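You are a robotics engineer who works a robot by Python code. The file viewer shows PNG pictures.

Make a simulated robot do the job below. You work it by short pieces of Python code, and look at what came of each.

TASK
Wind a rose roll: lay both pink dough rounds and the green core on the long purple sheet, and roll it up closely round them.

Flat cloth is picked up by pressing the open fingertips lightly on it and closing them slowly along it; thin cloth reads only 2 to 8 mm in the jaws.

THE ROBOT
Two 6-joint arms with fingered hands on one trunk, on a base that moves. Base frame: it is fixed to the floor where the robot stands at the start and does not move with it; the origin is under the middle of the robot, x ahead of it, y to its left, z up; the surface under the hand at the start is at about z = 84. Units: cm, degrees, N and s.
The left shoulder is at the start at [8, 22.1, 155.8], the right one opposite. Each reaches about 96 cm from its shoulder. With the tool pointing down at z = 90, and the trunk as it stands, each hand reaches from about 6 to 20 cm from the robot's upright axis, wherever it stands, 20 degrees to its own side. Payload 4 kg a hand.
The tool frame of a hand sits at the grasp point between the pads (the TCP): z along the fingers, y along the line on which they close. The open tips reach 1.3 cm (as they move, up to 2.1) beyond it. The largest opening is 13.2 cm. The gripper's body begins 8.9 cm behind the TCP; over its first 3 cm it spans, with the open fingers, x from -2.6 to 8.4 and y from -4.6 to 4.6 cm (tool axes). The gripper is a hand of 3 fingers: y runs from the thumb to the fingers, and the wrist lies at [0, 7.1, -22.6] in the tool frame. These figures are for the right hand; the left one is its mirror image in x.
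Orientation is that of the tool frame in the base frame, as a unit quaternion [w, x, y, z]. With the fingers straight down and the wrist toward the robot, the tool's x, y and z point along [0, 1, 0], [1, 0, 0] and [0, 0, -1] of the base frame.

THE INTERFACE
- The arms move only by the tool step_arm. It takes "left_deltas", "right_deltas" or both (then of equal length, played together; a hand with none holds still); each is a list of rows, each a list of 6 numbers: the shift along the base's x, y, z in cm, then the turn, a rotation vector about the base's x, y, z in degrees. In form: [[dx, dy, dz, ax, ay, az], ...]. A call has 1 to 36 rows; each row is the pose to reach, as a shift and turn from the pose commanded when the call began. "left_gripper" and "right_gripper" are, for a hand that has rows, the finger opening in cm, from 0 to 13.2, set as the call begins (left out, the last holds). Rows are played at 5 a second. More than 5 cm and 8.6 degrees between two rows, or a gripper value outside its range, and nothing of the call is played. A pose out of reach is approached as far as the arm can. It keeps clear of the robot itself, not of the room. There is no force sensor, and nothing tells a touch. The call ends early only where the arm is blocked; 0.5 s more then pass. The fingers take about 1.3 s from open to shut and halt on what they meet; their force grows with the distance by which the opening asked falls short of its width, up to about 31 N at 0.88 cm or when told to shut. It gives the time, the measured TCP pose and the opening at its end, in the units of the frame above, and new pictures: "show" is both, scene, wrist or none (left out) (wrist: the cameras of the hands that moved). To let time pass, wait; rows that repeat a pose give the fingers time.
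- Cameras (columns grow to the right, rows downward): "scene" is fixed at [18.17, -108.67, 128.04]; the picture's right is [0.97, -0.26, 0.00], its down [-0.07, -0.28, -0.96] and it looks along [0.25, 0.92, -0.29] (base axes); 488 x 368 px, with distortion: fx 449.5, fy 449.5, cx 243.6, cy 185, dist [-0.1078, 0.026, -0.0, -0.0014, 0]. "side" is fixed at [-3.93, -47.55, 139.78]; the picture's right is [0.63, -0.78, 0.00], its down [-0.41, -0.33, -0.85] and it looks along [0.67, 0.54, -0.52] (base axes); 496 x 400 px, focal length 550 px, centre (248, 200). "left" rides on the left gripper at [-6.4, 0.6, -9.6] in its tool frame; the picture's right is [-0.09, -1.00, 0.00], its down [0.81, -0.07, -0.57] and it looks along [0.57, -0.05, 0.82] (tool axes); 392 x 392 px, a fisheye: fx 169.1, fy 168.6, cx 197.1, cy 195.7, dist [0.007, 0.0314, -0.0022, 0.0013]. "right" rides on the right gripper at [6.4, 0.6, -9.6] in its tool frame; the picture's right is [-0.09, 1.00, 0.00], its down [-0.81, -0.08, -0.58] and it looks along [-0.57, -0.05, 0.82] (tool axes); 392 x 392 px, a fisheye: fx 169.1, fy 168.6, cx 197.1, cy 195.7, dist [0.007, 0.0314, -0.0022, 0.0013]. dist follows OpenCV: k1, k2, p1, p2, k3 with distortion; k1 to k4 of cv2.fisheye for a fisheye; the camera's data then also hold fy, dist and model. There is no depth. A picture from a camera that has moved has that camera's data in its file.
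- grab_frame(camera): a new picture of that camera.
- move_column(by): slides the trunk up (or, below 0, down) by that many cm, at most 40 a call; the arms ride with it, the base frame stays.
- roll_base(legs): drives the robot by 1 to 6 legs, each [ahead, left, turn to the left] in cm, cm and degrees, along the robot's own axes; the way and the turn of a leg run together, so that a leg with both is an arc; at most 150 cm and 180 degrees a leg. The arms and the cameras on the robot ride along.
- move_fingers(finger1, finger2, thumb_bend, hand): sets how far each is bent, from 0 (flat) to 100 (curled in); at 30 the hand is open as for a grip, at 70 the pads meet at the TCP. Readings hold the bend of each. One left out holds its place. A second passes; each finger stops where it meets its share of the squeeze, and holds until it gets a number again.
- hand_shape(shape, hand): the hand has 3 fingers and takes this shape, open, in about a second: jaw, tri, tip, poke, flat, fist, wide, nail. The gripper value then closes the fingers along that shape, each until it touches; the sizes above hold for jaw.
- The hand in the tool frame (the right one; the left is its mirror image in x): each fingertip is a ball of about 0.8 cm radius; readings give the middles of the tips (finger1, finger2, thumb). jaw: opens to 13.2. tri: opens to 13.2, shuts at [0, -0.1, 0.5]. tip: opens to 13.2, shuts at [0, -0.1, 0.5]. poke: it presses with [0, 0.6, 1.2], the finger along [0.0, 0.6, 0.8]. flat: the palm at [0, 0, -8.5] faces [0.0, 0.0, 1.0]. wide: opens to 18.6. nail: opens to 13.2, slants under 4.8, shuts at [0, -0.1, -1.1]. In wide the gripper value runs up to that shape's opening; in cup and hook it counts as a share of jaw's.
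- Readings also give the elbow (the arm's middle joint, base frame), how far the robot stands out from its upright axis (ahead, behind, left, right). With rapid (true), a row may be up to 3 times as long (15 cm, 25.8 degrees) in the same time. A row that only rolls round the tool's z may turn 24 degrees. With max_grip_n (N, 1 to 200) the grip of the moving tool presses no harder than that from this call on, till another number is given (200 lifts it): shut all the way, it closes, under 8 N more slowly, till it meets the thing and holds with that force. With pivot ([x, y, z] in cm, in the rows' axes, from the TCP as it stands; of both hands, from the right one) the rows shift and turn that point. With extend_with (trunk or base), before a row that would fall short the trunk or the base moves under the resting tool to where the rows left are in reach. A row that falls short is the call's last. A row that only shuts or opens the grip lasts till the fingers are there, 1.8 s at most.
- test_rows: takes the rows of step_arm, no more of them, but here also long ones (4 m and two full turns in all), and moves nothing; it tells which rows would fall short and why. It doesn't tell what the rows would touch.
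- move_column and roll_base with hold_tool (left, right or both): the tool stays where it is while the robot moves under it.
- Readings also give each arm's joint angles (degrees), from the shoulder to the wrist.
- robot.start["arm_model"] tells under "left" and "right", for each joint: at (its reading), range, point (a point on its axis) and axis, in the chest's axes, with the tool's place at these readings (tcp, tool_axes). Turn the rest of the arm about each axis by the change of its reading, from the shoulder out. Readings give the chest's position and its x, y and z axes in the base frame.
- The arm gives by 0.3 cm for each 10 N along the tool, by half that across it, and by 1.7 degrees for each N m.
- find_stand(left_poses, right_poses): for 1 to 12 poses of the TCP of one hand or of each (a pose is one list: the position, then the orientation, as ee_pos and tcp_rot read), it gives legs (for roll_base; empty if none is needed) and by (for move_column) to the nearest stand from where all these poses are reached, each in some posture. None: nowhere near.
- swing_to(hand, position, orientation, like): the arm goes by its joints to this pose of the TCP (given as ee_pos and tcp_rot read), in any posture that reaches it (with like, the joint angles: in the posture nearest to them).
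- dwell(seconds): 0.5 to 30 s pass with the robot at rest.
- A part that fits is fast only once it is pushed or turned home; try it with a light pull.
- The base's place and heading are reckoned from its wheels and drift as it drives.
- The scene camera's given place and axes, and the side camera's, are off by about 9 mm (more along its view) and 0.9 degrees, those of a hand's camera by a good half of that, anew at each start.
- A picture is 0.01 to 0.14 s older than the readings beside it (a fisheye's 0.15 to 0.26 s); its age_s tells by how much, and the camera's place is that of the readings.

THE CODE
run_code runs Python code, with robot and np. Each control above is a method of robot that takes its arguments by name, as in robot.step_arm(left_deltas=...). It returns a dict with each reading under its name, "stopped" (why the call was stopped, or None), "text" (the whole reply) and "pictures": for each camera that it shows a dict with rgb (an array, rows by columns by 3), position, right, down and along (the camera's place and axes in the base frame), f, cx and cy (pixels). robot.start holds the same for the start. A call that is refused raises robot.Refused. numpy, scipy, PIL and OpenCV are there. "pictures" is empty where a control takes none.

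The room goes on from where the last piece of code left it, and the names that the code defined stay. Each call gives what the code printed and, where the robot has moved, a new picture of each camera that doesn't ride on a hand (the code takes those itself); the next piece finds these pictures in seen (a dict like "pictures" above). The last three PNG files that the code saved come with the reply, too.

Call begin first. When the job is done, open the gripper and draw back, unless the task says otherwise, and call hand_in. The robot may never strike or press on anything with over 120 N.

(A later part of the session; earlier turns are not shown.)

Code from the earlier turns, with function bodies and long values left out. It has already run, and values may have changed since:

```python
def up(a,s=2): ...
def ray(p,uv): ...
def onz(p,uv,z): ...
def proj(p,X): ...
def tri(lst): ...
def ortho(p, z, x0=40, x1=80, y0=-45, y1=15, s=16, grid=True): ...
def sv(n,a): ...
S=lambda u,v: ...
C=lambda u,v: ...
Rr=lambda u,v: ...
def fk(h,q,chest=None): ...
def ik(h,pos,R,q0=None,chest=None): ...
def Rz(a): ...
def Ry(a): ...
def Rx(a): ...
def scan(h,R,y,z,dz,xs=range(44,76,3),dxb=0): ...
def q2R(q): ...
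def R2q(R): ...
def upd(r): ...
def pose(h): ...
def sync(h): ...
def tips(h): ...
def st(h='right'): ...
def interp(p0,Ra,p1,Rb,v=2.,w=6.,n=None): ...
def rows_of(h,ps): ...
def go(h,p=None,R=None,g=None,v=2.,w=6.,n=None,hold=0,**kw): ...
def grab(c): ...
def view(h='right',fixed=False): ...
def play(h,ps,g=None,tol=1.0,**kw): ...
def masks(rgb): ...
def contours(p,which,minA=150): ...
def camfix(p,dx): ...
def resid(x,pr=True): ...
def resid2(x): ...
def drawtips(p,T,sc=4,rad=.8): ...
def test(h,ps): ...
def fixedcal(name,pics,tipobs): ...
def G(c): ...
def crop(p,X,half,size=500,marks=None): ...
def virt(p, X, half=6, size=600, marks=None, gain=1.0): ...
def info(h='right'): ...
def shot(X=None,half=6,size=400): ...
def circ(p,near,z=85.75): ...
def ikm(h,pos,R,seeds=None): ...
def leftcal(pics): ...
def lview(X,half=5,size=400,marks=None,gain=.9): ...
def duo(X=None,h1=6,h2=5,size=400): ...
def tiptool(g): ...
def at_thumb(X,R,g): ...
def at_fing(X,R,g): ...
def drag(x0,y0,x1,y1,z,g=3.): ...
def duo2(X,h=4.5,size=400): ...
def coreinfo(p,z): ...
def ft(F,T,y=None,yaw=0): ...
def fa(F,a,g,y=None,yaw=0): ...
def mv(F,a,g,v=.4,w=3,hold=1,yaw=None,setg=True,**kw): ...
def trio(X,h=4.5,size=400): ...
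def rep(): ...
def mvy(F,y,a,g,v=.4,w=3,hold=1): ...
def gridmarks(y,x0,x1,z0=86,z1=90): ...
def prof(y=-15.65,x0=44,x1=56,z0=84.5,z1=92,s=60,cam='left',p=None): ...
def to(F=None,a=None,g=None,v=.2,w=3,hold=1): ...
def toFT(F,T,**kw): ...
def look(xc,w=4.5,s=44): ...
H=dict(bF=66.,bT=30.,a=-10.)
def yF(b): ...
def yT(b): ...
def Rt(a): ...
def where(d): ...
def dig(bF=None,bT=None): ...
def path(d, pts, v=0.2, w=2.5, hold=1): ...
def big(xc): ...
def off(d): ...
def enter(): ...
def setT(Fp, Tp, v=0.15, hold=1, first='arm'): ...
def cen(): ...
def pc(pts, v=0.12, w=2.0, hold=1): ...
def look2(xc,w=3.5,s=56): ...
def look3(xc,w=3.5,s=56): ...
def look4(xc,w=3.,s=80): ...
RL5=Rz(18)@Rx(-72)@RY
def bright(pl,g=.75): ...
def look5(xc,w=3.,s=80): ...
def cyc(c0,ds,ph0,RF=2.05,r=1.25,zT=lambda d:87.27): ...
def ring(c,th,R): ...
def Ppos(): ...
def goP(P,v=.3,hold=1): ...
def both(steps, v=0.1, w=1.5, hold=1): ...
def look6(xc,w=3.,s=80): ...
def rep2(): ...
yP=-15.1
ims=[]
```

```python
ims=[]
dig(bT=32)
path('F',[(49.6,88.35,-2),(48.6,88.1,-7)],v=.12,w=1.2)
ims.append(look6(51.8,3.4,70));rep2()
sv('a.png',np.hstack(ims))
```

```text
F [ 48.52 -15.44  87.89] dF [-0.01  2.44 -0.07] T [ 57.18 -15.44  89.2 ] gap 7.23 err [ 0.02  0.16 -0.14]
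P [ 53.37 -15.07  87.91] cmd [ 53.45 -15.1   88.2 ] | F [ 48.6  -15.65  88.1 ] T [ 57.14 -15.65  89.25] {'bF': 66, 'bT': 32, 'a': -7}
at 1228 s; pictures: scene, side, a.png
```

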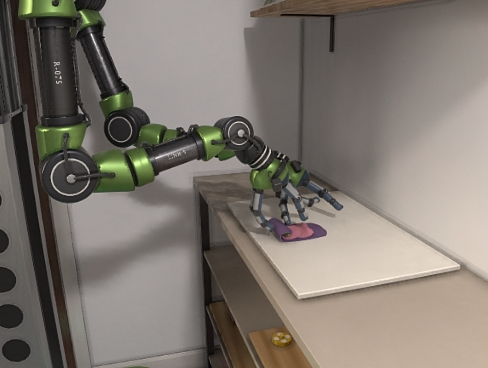

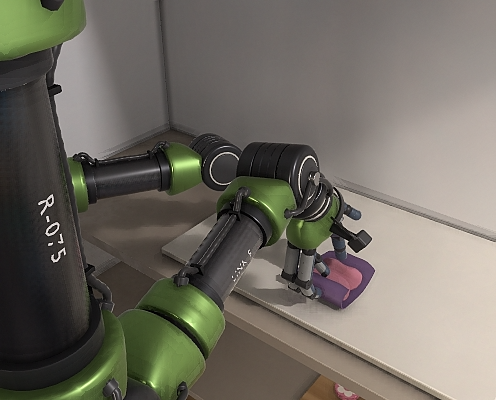

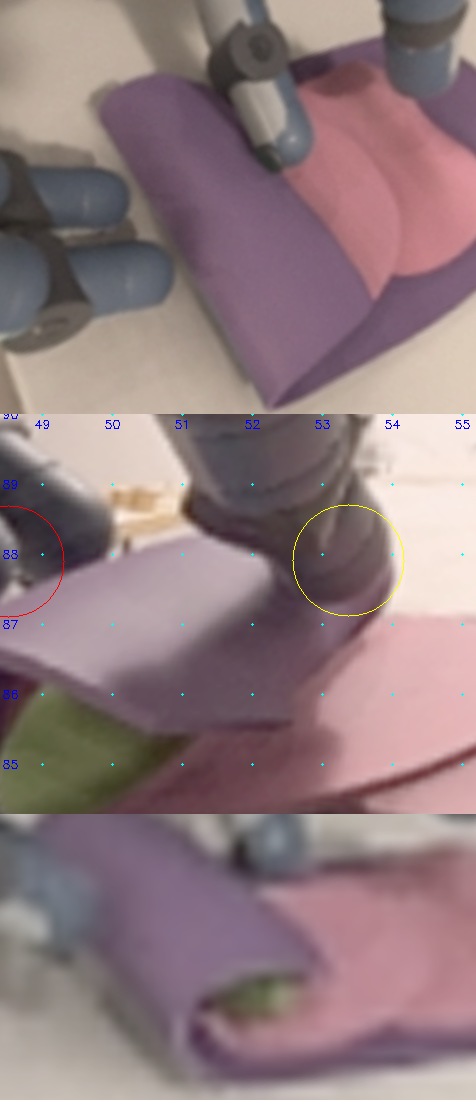

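```python
ims=[]
path('F',[(48.3,87.5,-10),(48.4,86.72,-12)],v=.15,w=1.2)
both([((49.1,86.72,-12),(53.5,yP,88.3)),((49.6,86.9,-12),(53.65,yP,88.4))],v=.07,w=1)
ims.append(look6(52.3,3.4,70));rep2()
both([((50.0,87.35,-12),(53.95,yP,88.45)),((50.5,87.85,-12),(54.35,yP,88.45))],v=.07,w=1)
ims.append(look6(52.8,3.4,70));rep2()
sv('a.png',np.hstack(ims))
```

```text
F [ 49.41 -15.55  86.8 ] dF [-0.01  2.44 -0.08] T [ 57.93 -15.54  88.83] gap 7.23 err [-0.1   0.06 -0.03]
P [ 53.56 -15.12  88.14] cmd [ 53.65 -15.1   88.4 ] | F [ 49.6  -15.65  86.9 ] T [ 58.01 -15.65  88.79] {'bF': 66, 'bT': 32, 'a': -12}
F [ 50.32 -15.43  87.73] dF [-0.01  2.44 -0.08] T [ 58.84 -15.42  89.76] gap 7.23 err [-0.09  0.18 -0.05]
P [ 54.28 -15.06  88.23] cmd [ 54.35 -15.1   88.45] | F [ 50.5  -15.65  87.85] T [ 58.91 -15.65  89.74] {'bF': 66, 'bT': 32, 'a': -12}
at 1240 s; pictures: scene, side, a.png
```

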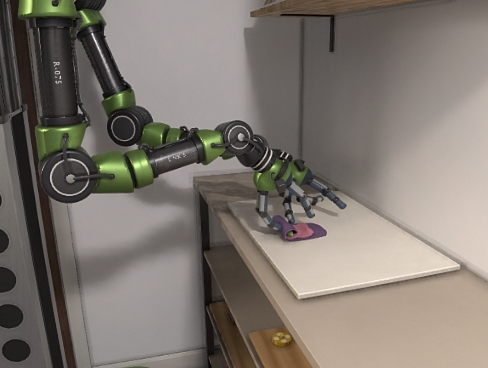

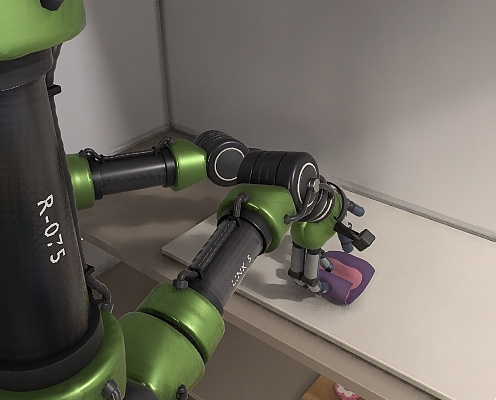

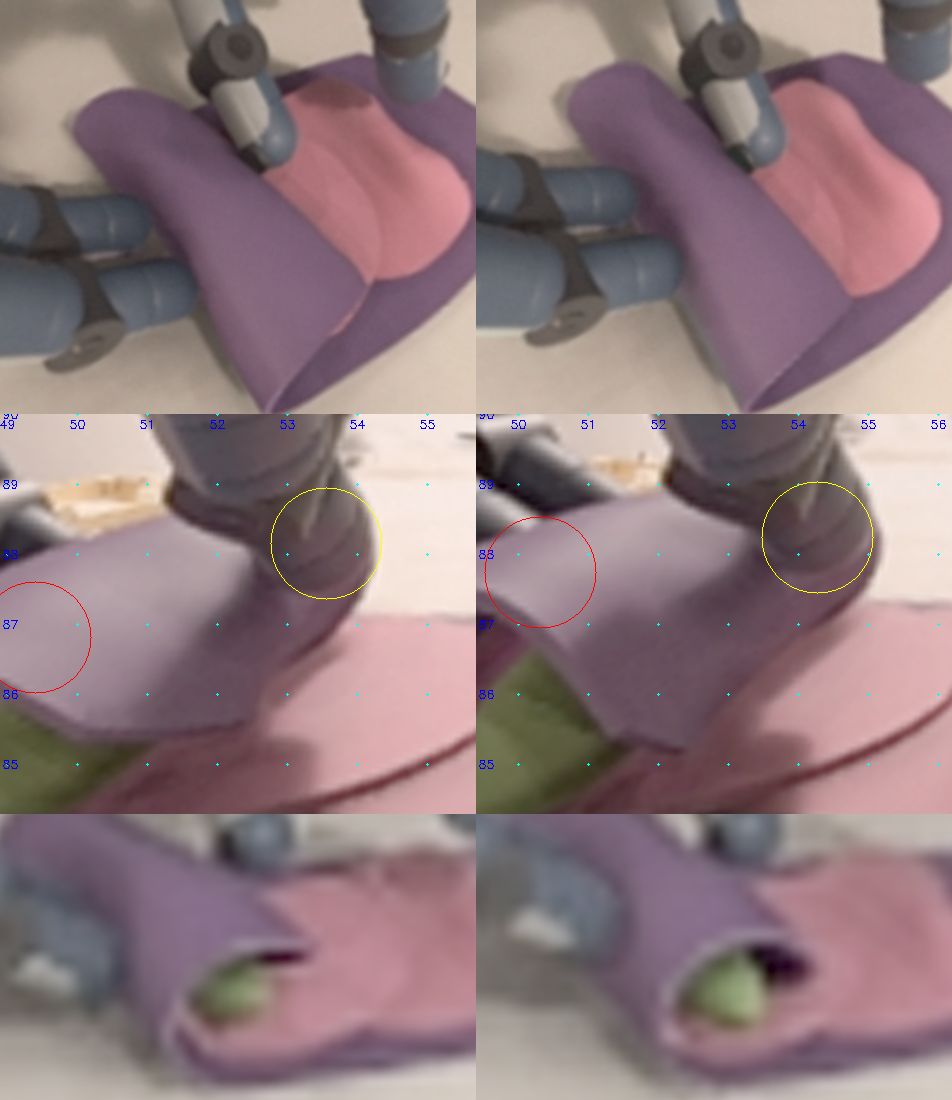

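```python
ims=[]
both([((51.1,88.25,-12),(54.75,yP,88.45))],v=.07,w=1)
ims.append(look6(53.2,3.4,70));rep2()
both([((51.7,88.55,-13),(55.1,yP,88.4))],v=.07,w=1)
ims.append(look6(53.6,3.4,70));rep2()
sv('a.png',np.hstack(ims))
```

```text
F [ 50.94 -15.52  88.  ] dF [-0.01  2.44 -0.08] T [ 59.46 -15.51  90.03] gap 7.23 err [-0.07  0.09 -0.18]
P [ 54.66 -14.93  88.2 ] cmd [ 54.75 -15.1   88.45] | F [ 51.1  -15.65  88.25] T [ 59.51 -15.65  90.14] {'bF': 66, 'bT': 32, 'a': -12}
F [ 51.48 -15.59  88.27] dF [-0.01  2.44 -0.08] T [ 59.97 -15.57  90.43] gap 7.23 err [-0.12  0.02 -0.21]
P [ 55.01 -15.09  88.11] cmd [ 55.1 -15.1  88.4] | F [ 51.7  -15.65  88.55] T [ 60.07 -15.65  90.59] {'bF': 66, 'bT': 32, 'a': -13}
at 1246 s; pictures: scene, side, a.png
```

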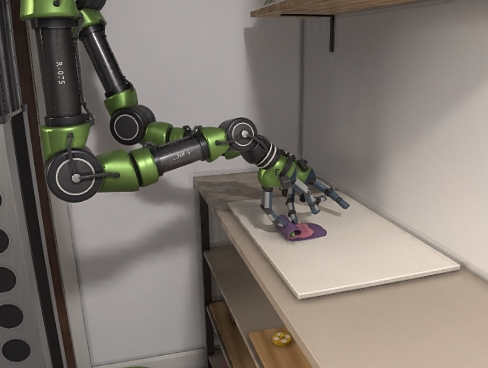

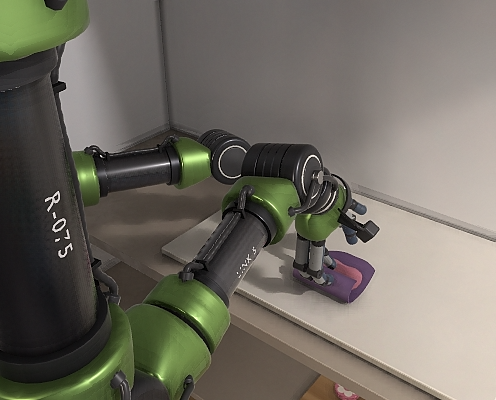

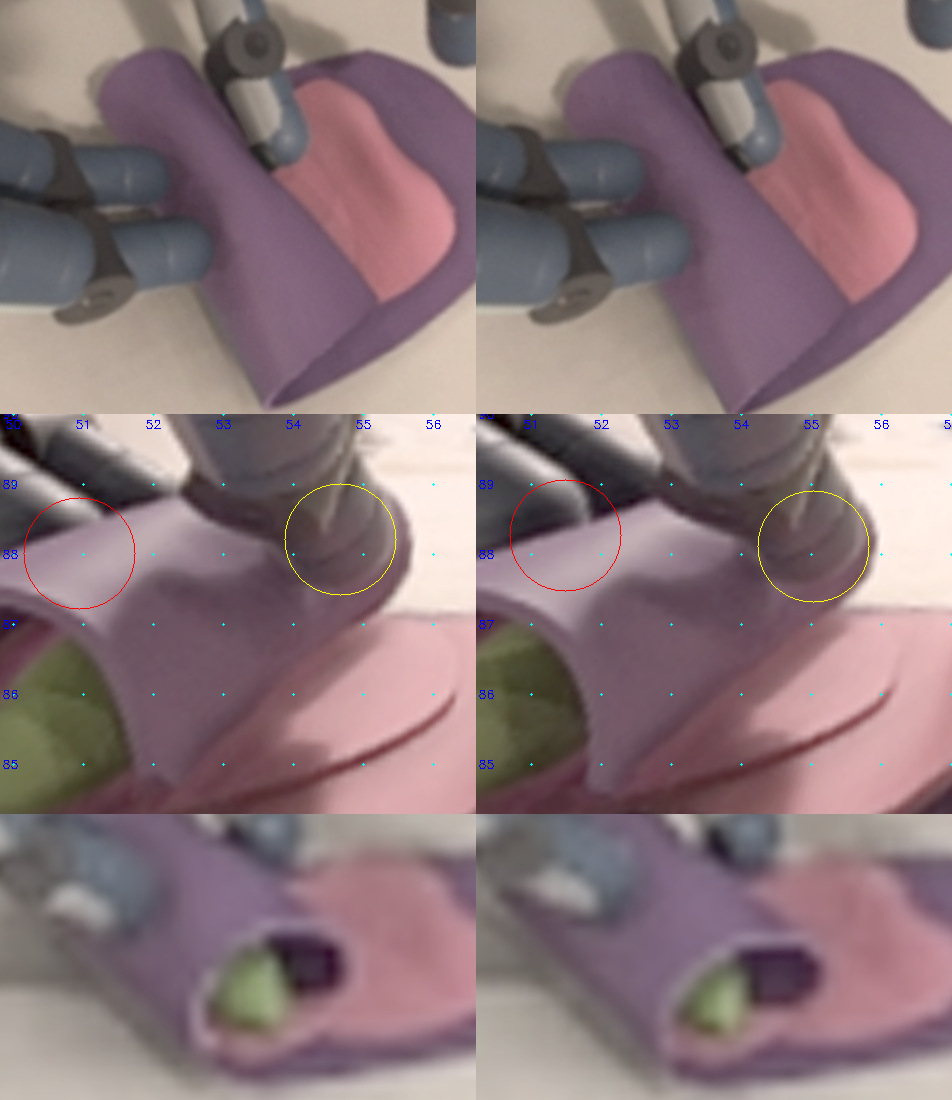

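```python
ims=[]
goP((54.8,yP,88.85),v=.1,hold=0); goP((54.3,yP,88.9),v=.1,hold=0); goP((54.2,yP,88.6),v=.08)
path('F',[(50.9,88.65,-12),(49.8,88.3,-12)],v=.12,w=1.2)
ims.append(look6(53.2,3.4,70));rep2()
path('F',[(49.3,87.6,-12),(49.4,86.75,-12),(50.2,86.75,-12)],v=.13,w=1.2)
ims.append(look6(53.2,3.4,70));rep2()
sv('a.png',np.hstack(ims))
```

```text
F [ 49.71 -15.54  88.1 ] dF [-0.01  2.44 -0.08] T [ 58.21 -15.51  90.18] gap 7.23 err [-0.01  0.07 -0.12]
P [ 54.16 -15.19  88.34] cmd [ 54.2 -15.1  88.6] | F [ 49.8  -15.65  88.3 ] T [ 58.21 -15.65  90.19] {'bF': 66, 'bT': 32, 'a': -12}
F [ 50.13 -15.7   86.6 ] dF [-0.01  2.44 -0.08] T [ 58.63 -15.67  88.68] gap 7.27 err [ 0.01 -0.09 -0.07]
P [ 54.15 -15.19  88.35] cmd [ 54.2 -15.1  88.6] | F [ 50.2  -15.65  86.75] T [ 58.61 -15.65  88.64] {'bF': 66, 'bT': 32, 'a': -12}
at 1259 s; pictures: scene, side, a.png
```

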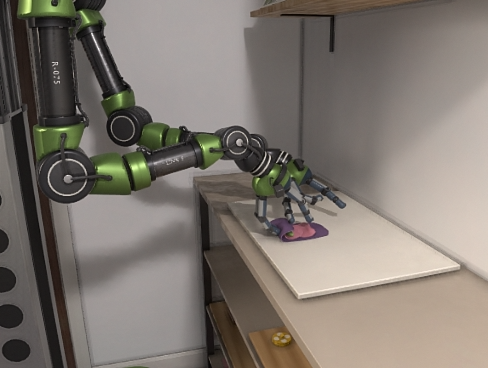

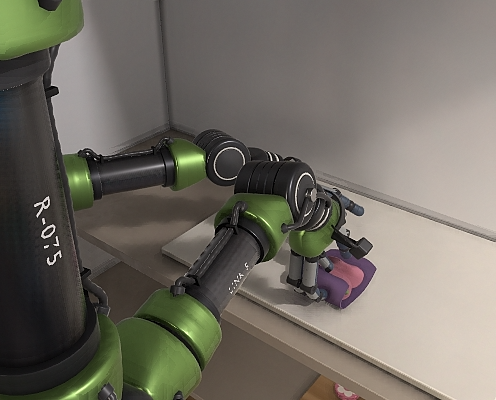

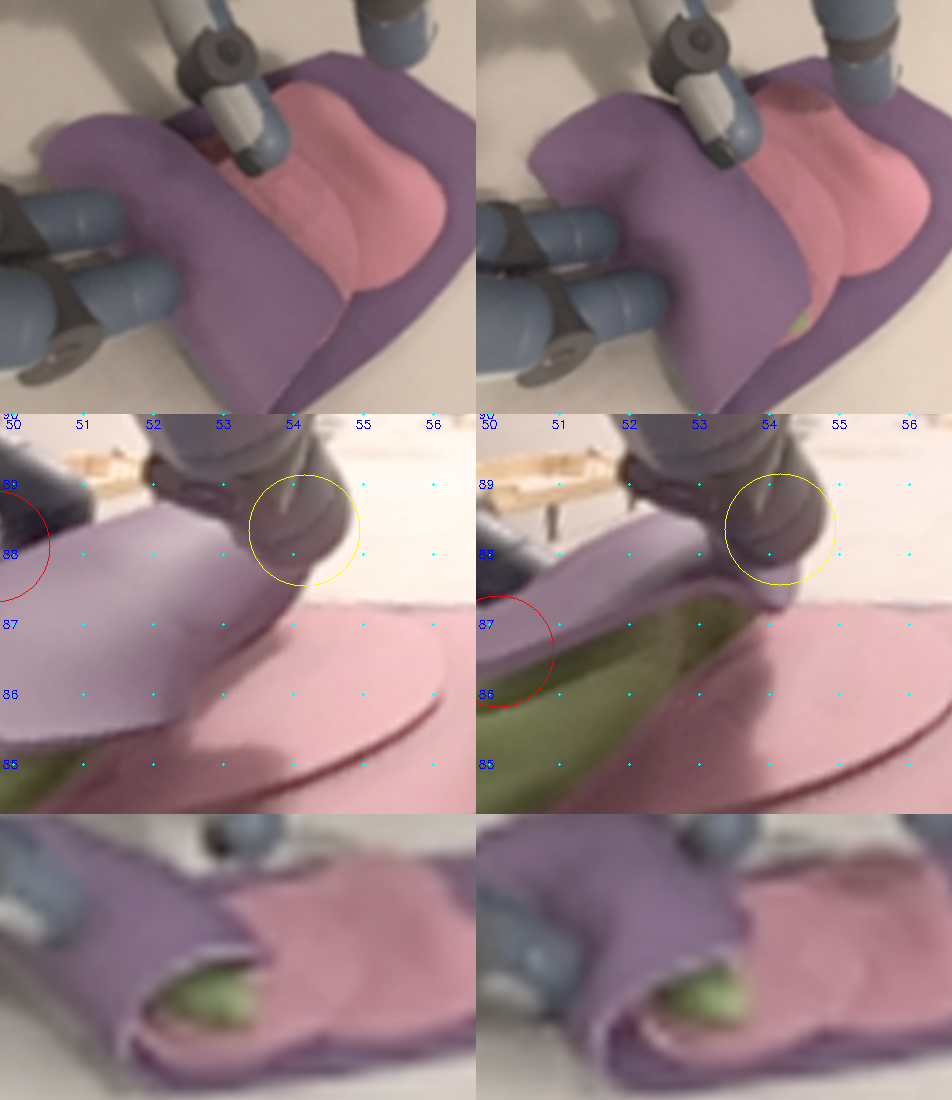

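```python
goP((54.0,yP,90.3),v=.15,hold=0)
path('F',[(49.0,86.85,-12),(48.0,86.85,-12)],v=.12,w=1.2)
goP((51,-8.5,90.3),v=.5,hold=0); goP((48.5,-8.5,89.6),v=.5)
ims=[look6(51.6,4,70)];rep2()
sv('a.png',np.hstack(ims))
path('F',[(47.3,87.0,-12),(47.0,89.5,-12)],v=.3,w=1.2,hold=0)
go('right',(50,-15.5,93),Rt(-10),v=.6); H['a']=-10; dig(40,30)
robot.dwell(seconds=.5)
sv('b.png',ortho(G('right'),86.6,44,66,-24,-7,30))
```

```text
F [ 47.8  -15.48  86.65] dF [-0.01  2.44 -0.08] T [ 56.3  -15.45  88.73] gap 7.27 err [-0.12  0.13 -0.12]
P [48.44 -8.38 89.38] cmd [48.5 -8.5 89.6] | F [ 48.   -15.65  86.85] T [ 56.41 -15.65  88.74] {'bF': 66, 'bT': 32, 'a': -12}
at 1278 s; pictures: scene, side, a.png, b.png
```

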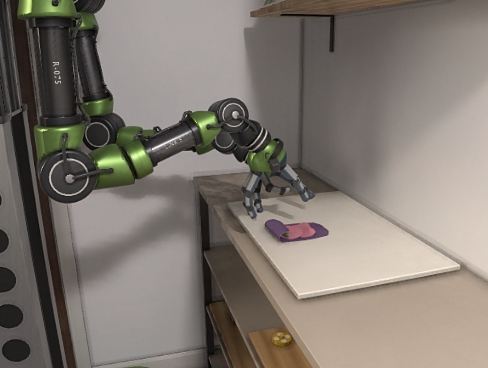

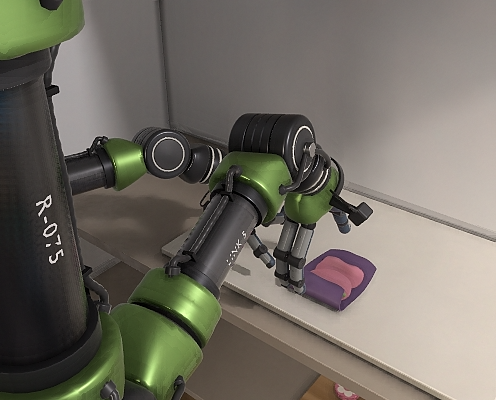

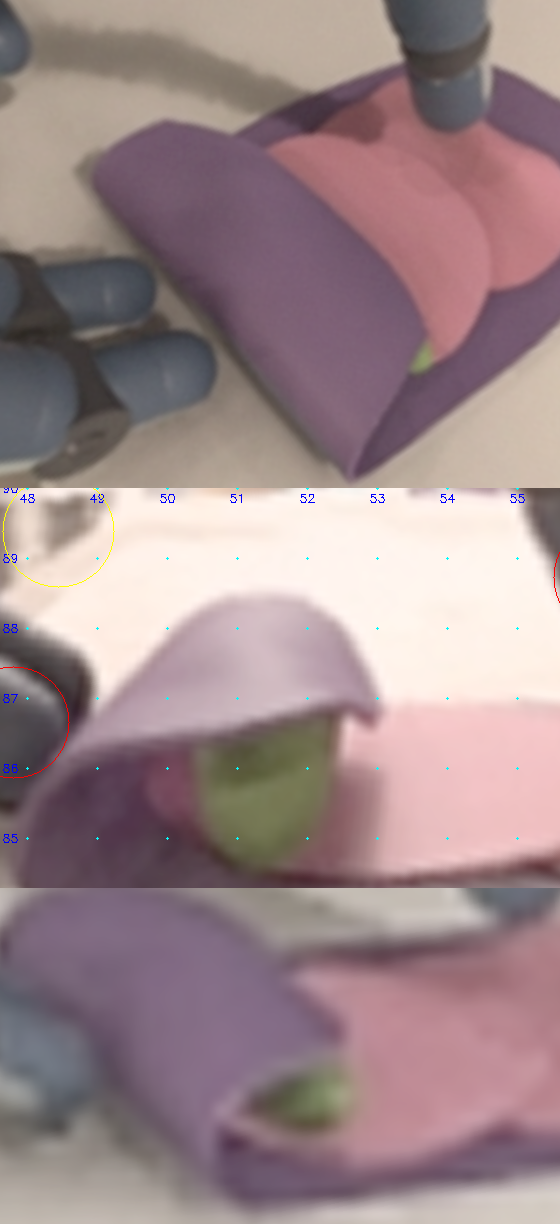

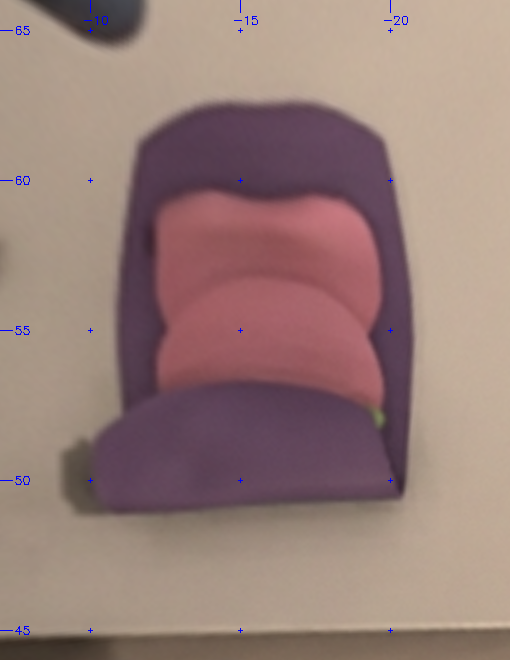

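```python
ims=[]
dig(66,45)
path('F',[(47.6,89,-18,-15)],v=.6,w=3,hold=0)
path('F',[(47.7,86.75,-18,-15),(48.6,86.85,-18,-15.2)],v=.15)
setT((48.8,86.9),(54.4,88.0),v=.1,first='arm')
setT((49.0,86.85),(53.7,87.5),v=.1)
setT((49.0,86.82),(53.1,87.3),v=.08)
ims.append(look6(51.5));rep2()
setT((48.6,86.8),(52.55,87.28),v=.06)
setT((48.75,86.8),(52.45,87.28),v=.06)
ims.append(look6(51.2));rep2()
sv('a.png',np.hstack(ims))
```

```text
F [ 48.93 -15.54  86.74] dF [-0.04  2.38  0.01] T [ 53.24 -15.57  87.27] gap 2.86 err [ 0.    0.12 -0.06]
P [48.42 -8.36 89.36] cmd [48.5 -8.5 89.6] | F [ 49.   -15.65  86.82] T [ 53.1  -15.65  87.3 ] {'bF': 66, 'bT': 59.450000000000415, 'a': np.float64(-5.289333100455361)}
F [ 48.58 -15.52  86.61] dF [-0.04  2.38 -0.  ] T [ 52.56 -15.48  87.11] gap 2.62 err [-0.09  0.14 -0.17]
P [48.42 -8.36 89.37] cmd [48.5 -8.5 89.6] | F [ 48.75 -15.65  86.8 ] T [ 52.45 -15.65  87.28] {'bF': 66, 'bT': 61.90000000000045, 'a': np.float64(-5.8544680694740645)}
at 1297 s; pictures: scene, side, a.png
```

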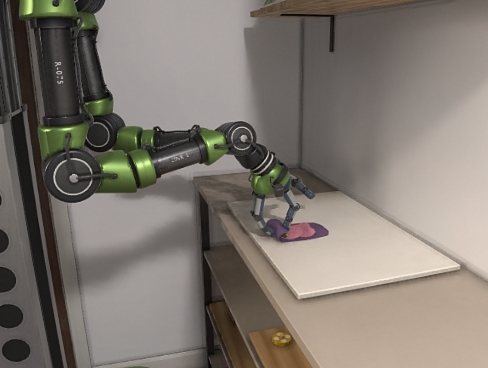

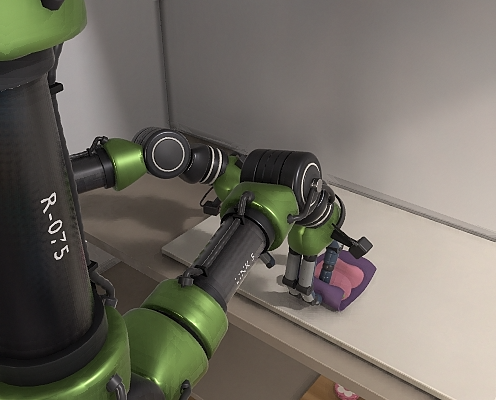

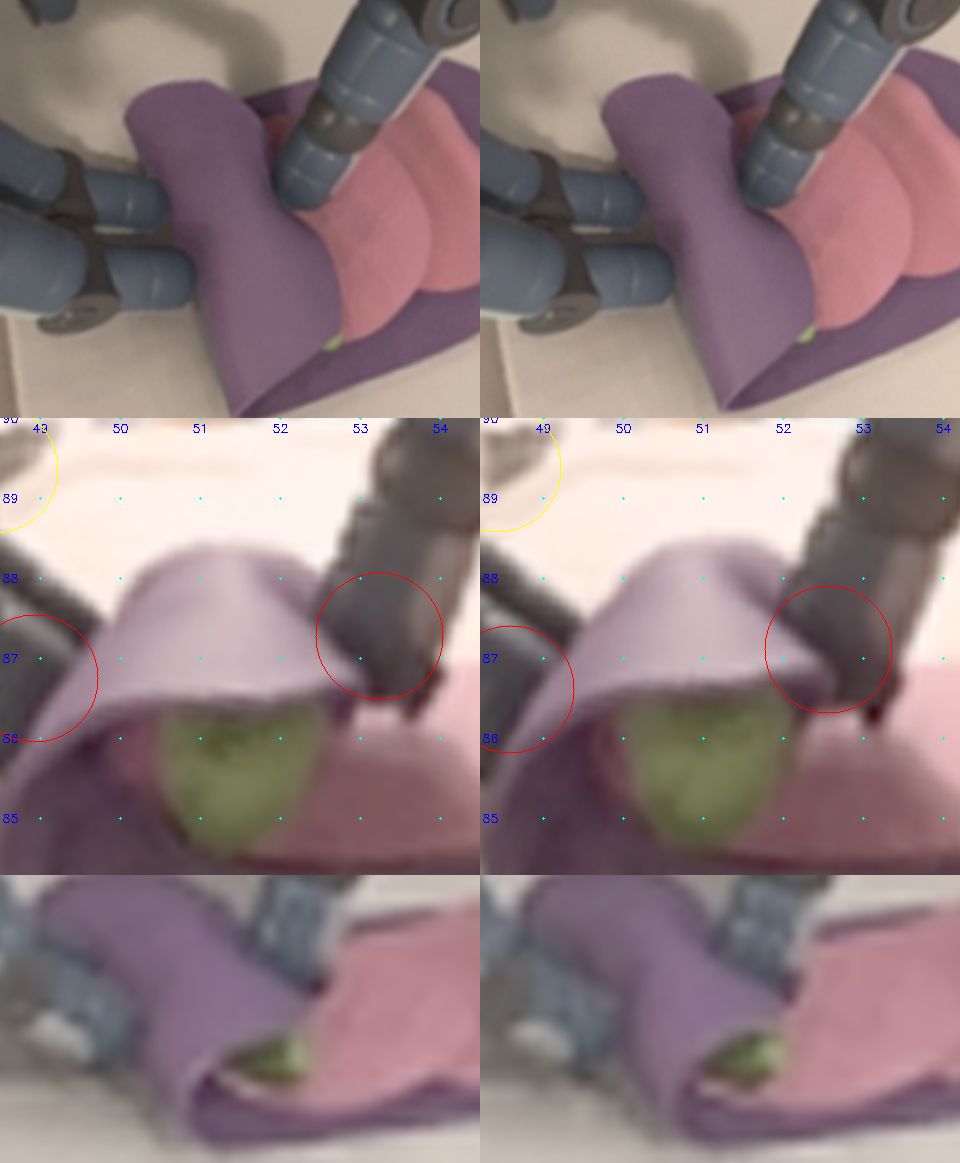

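```python
ims=[]
goP((50.5,-9,90.2),v=.5,hold=0)
goP((50.6,yP,90.0),v=.35,hold=0)
goP((51.2,yP,89.5),v=.15,hold=0)
goP((51.3,yP,89.05),v=.08)
both([((49.0,87.0,-4.5),(51.6,yP,88.9)),((49.3,87.28,-1),(51.95,yP,88.78))],v=.06,w=1)
dig(bT=59.4)
both([((49.52,87.55,0),(52.3,yP,88.72)),((49.77,87.8,1.5),(52.65,yP,88.6)),((49.87,87.9,1.5),(52.85,yP,88.55))],v=.06,w=1)
ims.append(look6(52.1));rep2()
dig(bT=56)
both([((50.22,88.1,2),(53.3,yP,88.4))],v=.06,w=1)
dig(bT=52)
both([((50.62,88.3,3),(53.7,yP,88.28))],v=.06,w=1)
ims.append(look6(52.8));rep2()
sv('a.png',np.hstack(ims))
```

```text
F [ 49.82 -15.65  87.71] dF [-0.03  2.38 -0.  ] T [ 54.13 -15.71  87.7 ] gap 2.93 err [ 0.03  0.01 -0.18]
P [ 52.72 -15.11  88.42] cmd [ 52.85 -15.1   88.55] | F [ 49.87 -15.65  87.9 ] T [ 54.01 -15.65  87.89] {'bF': 66, 'bT': 59.4, 'a': 1.5}
F [ 50.53 -15.66  88.29] dF [-0.03  2.38  0.  ] T [ 55.98 -15.58  88.16] gap 3.94 err [-0.01  0.   -0.  ]
P [ 53.65 -15.05  87.85] cmd [ 53.7  -15.1   88.28] | F [ 50.62 -15.65  88.3 ] T [ 55.96 -15.65  88.12] {'bF': 66, 'bT': 52, 'a': 3}
at 1320 s; pictures: scene, side, a.png
```

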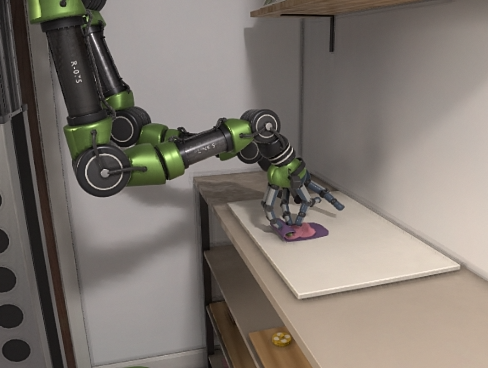

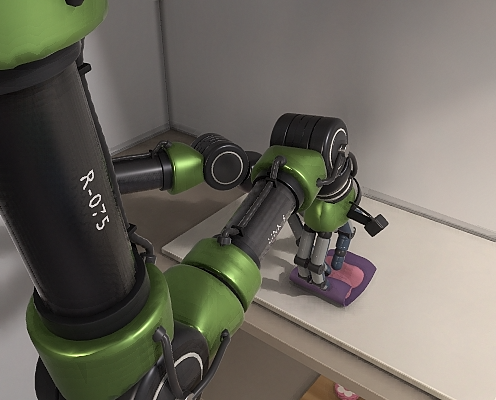

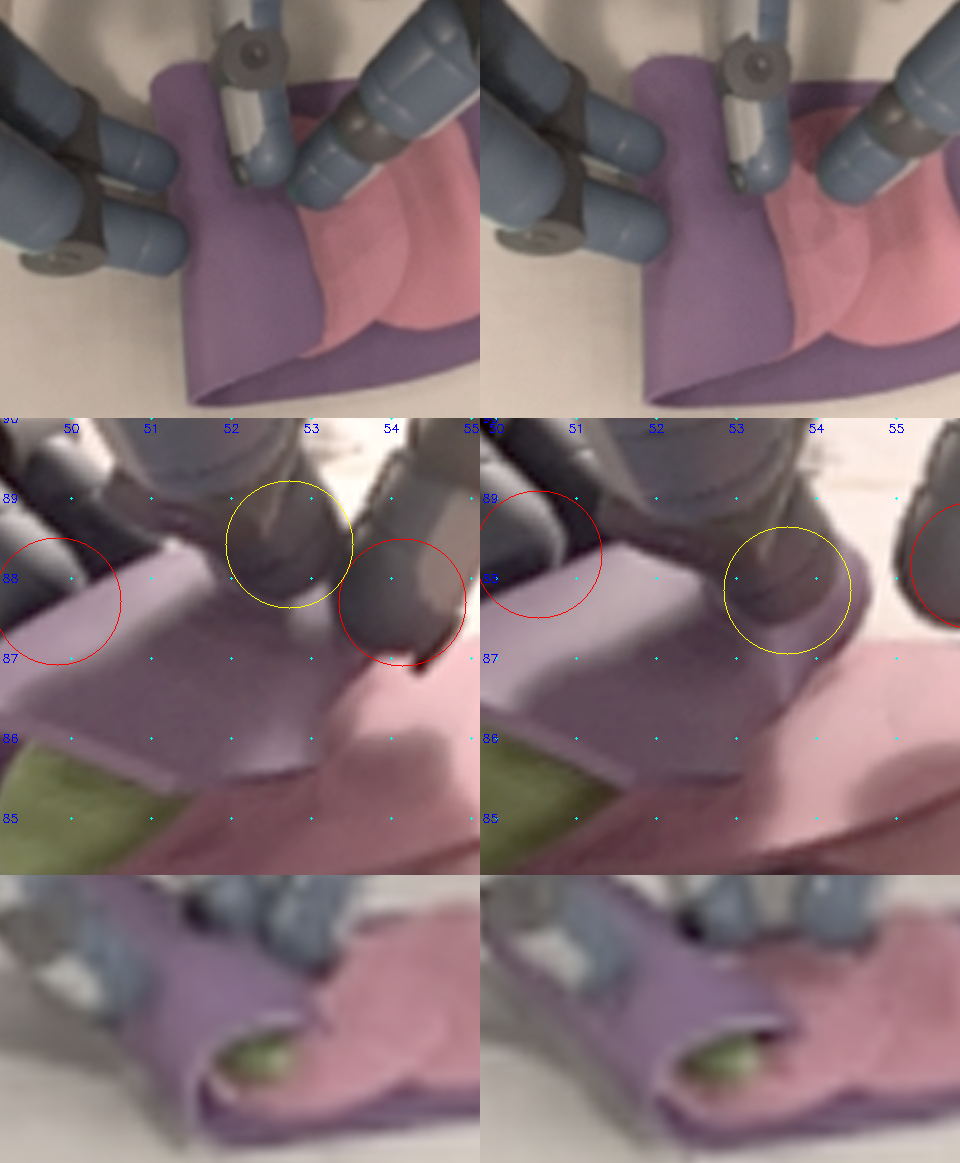

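```python
ims=[]
dig(bT=32)
path('F',[(49.9,88.35,-2),(48.9,88.1,-7),(48.5,87.5,-10)],v=.12,w=1.2)
ims.append(look6(52.1,3.4,70));rep2()
sv('a.png',np.hstack(ims))
```

```text
F [ 48.45 -15.38  87.4 ] dF [-0.04  2.38 -0.  ] T [ 56.99 -15.36  88.96] gap 7.19 err [ 0.03  0.28 -0.08]
P [ 53.65 -15.06  87.85] cmd [ 53.7  -15.1   88.28] | F [ 48.5  -15.65  87.5 ] T [ 56.97 -15.65  89.09] {'bF': 66, 'bT': 32, 'a': -10}
at 1327 s; pictures: scene, side, a.png
```

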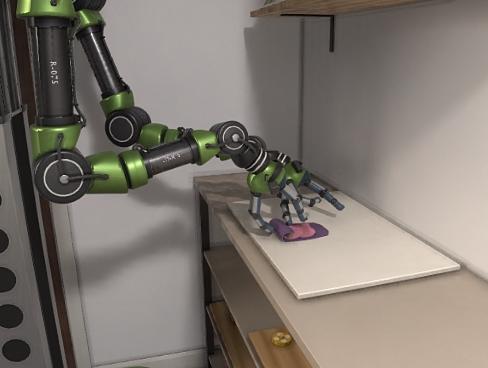

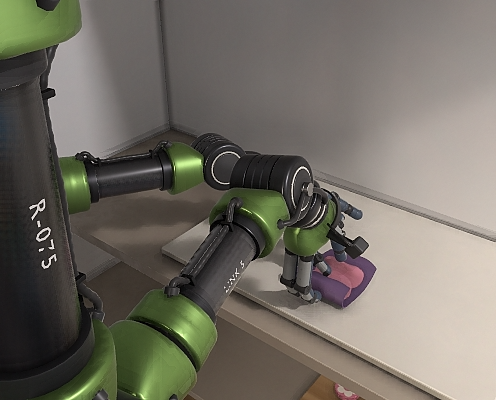

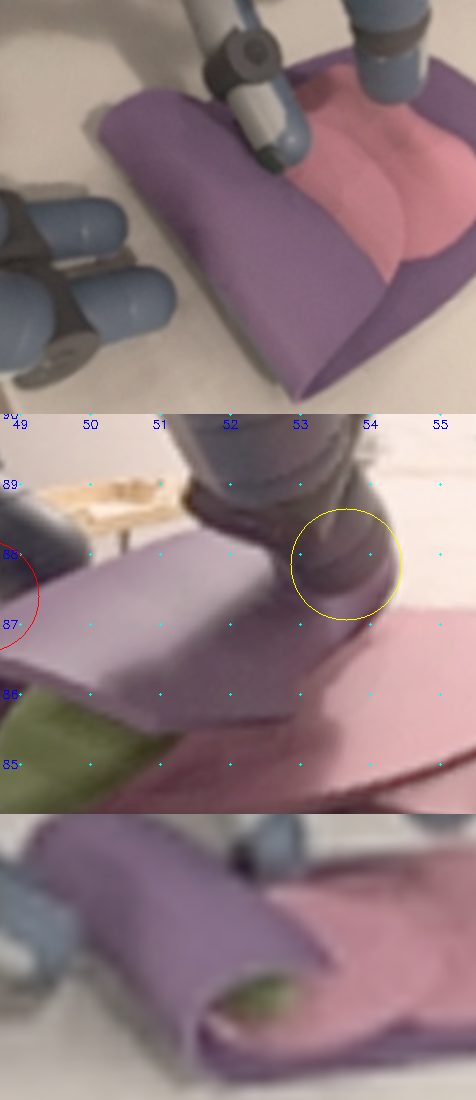

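```python
ims=[]
path('F',[(48.7,86.75,-12)],v=.15,w=1.2)
both([((49.4,86.75,-12),(53.75,yP,88.4)),((49.9,86.92,-12),(53.9,yP,88.5))],v=.07,w=1)
both([((50.3,87.35,-12),(54.2,yP,88.55)),((50.8,87.85,-12),(54.6,yP,88.55))],v=.07,w=1)
ims.append(look6(53.1,3.4,70));rep2()
both([((51.35,88.25,-12),(55.05,yP,88.6))],v=.07,w=1)
ims.append(look6(53.5,3.4,70));rep2()
sv('a.png',np.hstack(ims))
```

```text
F [ 50.62 -15.52  87.64] dF [-0.04  2.38  0.  ] T [ 59.11 -15.5   89.47] gap 7.19 err [-0.1   0.14 -0.19]
P [ 54.47 -15.1   88.31] cmd [ 54.6  -15.1   88.55] | F [ 50.8  -15.65  87.85] T [ 59.21 -15.65  89.74] {'bF': 66, 'bT': 32, 'a': -12}
F [ 51.24 -15.51  88.11] dF [-0.04  2.38 -0.  ] T [ 59.73 -15.49  89.92] gap 7.19 err [-0.03  0.15 -0.13]
P [ 54.97 -15.04  88.35] cmd [ 55.05 -15.1   88.6 ] | F [ 51.35 -15.65  88.25] T [ 59.76 -15.65  90.14] {'bF': 66, 'bT': 32, 'a': -12}
at 1340 s; pictures: scene, side, a.png
```

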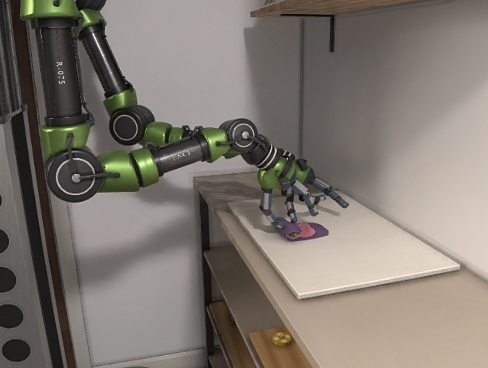

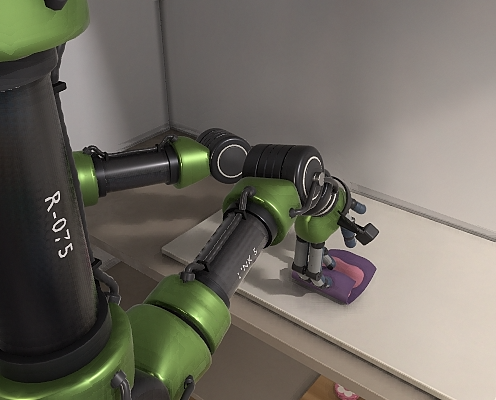

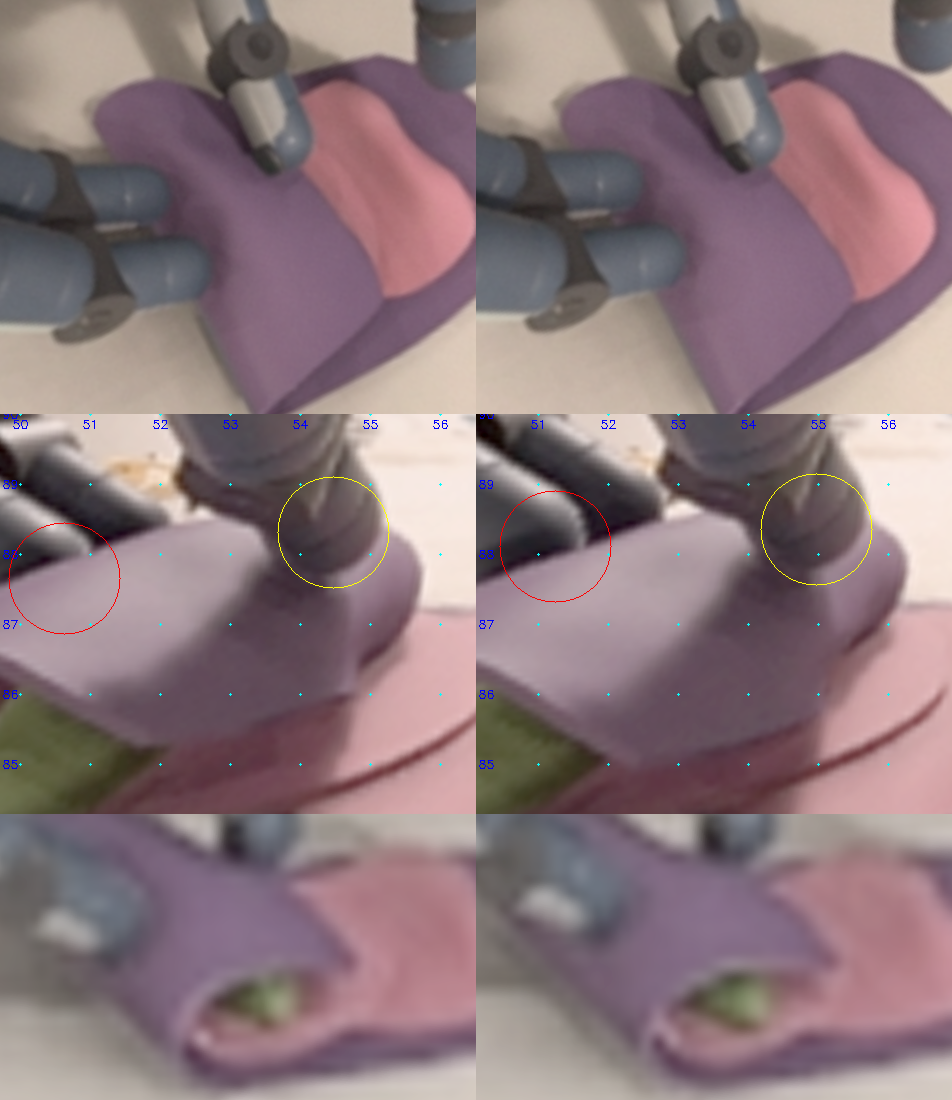

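```python
ims=[]
both([((51.5,88.3,-12),(55.4,yP,88.45)),((51.65,88.35,-12),(55.7,yP,88.1))],v=.06,w=1)
ims.append(look6(54.3,3.4,70));rep2()
both([((51.85,88.4,-12),(56.0,yP,87.8))],v=.06,w=1)
ims.append(look6(54.3,3.4,70));rep2()
sv('a.png',np.hstack(ims))
```

```text
F [ 51.65 -15.61  88.18] dF [-0.04  2.38 -0.  ] T [ 60.14 -15.59  89.99] gap 7.19 err [ 0.08  0.05 -0.16]
P [ 55.69 -15.16  87.91] cmd [ 55.7 -15.1  88.1] | F [ 51.65 -15.65  88.35] T [ 60.06 -15.65  90.24] {'bF': 66, 'bT': 32, 'a': -12}
F [ 51.77 -15.59  88.2 ] dF [-0.04  2.38 -0.  ] T [ 60.26 -15.57  90.01] gap 7.19 err [ 0.    0.07 -0.19]
P [ 55.95 -14.99  87.71] cmd [ 56.  -15.1  87.8] | F [ 51.85 -15.65  88.4 ] T [ 60.26 -15.65  90.29] {'bF': 66, 'bT': 32, 'a': -12}
at 1346 s; pictures: scene, side, a.png
```

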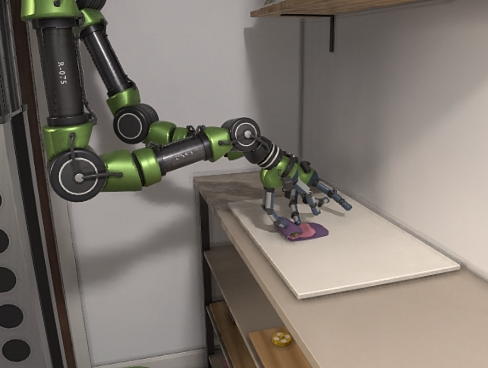

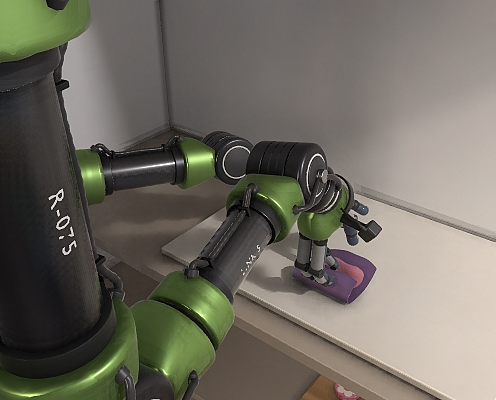

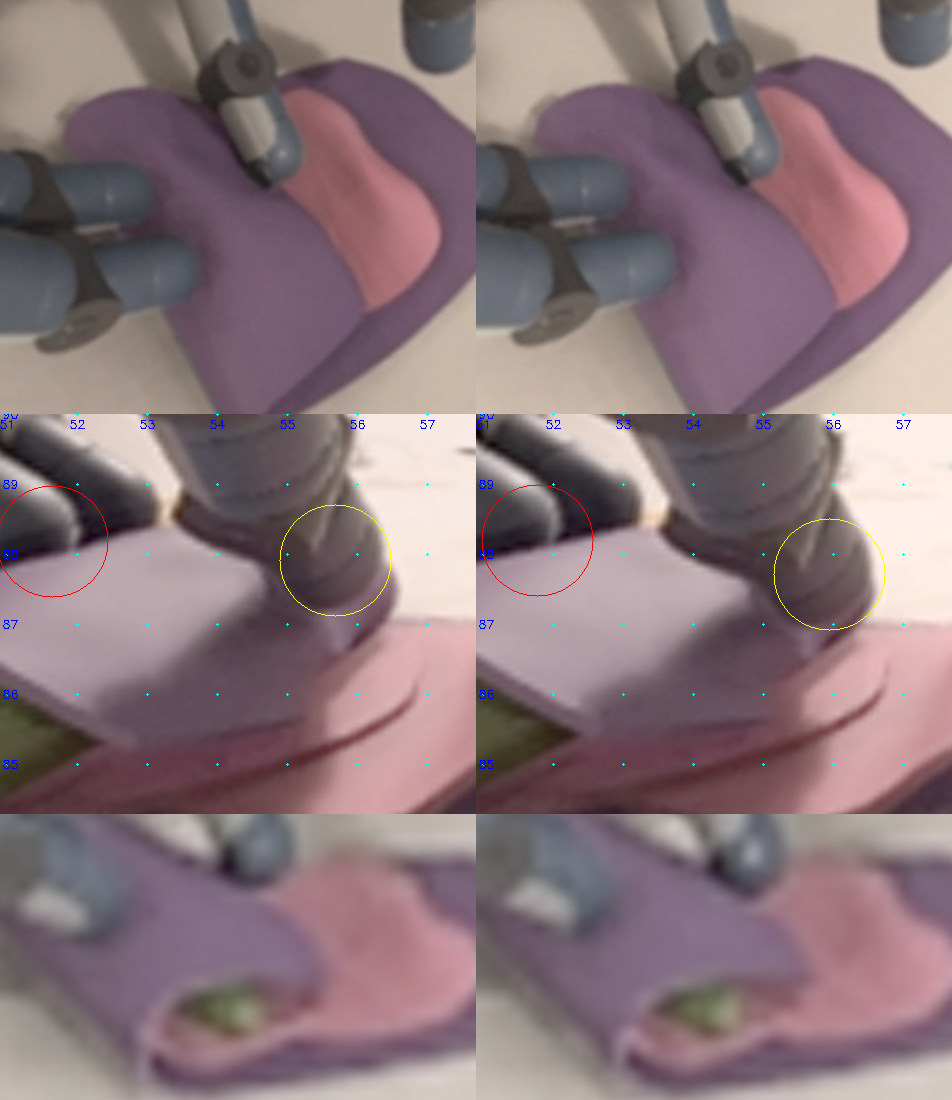

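```python
goP((56.0,yP,90.3),v=.15,hold=0)
path('F',[(50.8,88.7,-12),(49.3,89.3,-12),(47.8,89.5,-12)],v=.12,w=1.2)
goP((53,-8.5,90.3),v=.5,hold=0)
go('left',(57,-6.6,92.9),RL5,v=.8,w=3,hold=2)
go('right',(50,-15.5,93),Rt(-10),v=.6); H['a']=-10; dig(40,30)
robot.dwell(seconds=.5)
pl=bright(G('left'))
sv('a.png',prof(x0=47,x1=57,z0=84,z1=90,s=80,p=pl))
sv('b.png',ortho(G('right'),86.6,44,66,-24,-7,30))
```

```text
at 1367 s; pictures: scene, side, a.png, b.png
```

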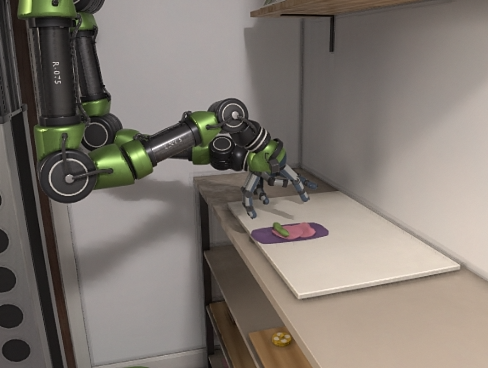

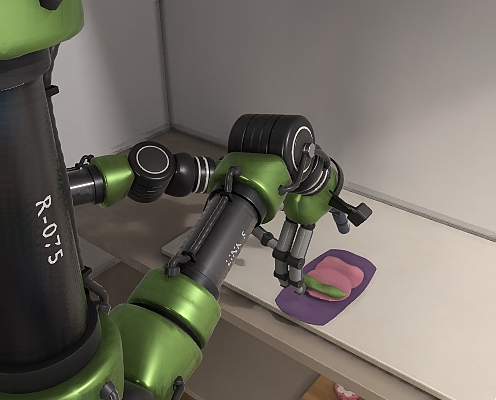

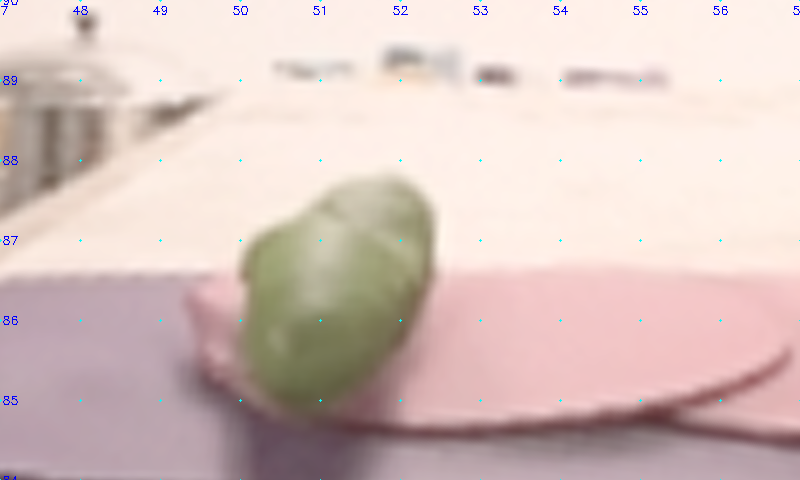

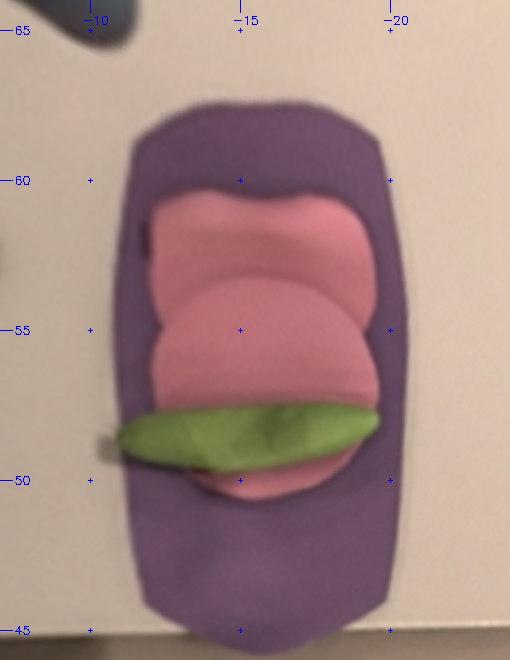

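```python
dig(66,30)
path('F',[(48.1,88.5,-10,-15.8)],v=.8)
path('F',[(48.1,86.35,-10,-15.8)],v=.2,hold=2);rep()
path('F',[(45.7,86.35,-10,-15.8)],v=.12,hold=2);rep()
path('F',[(45.7,88.5,-10,-15.8)],v=.3)
go('right',(50,-15.5,93),Rt(-10)); H['a']=-10; dig(40,30)
robot.dwell(seconds=.5)
p=G('right')
sv('a.png',ortho(p,85.9,40,66,-24,-7,30))
print(coreinfo(p,86.9))
sv('b.png',prof(x0=42,x1=54,z0=84,z1=90,s=70,p=bright(G('left'))))
```

```text
F [ 48.02 -15.7   86.41] dF [-0.1   2.28 -0.03] T [ 56.86 -15.76  88.04] gap 7.53 err [-0.08  0.09  0.07]
F [ 45.97 -15.74  86.33] dF [-0.16  2.37 -0.03] T [ 54.71 -15.84  87.96] gap 7.32 err [ 0.17  0.01 -0.01]
[ 50.93 -15.43   1.83   8.63   4.17]
at 1381 s; pictures: scene, side, a.png, b.png
```

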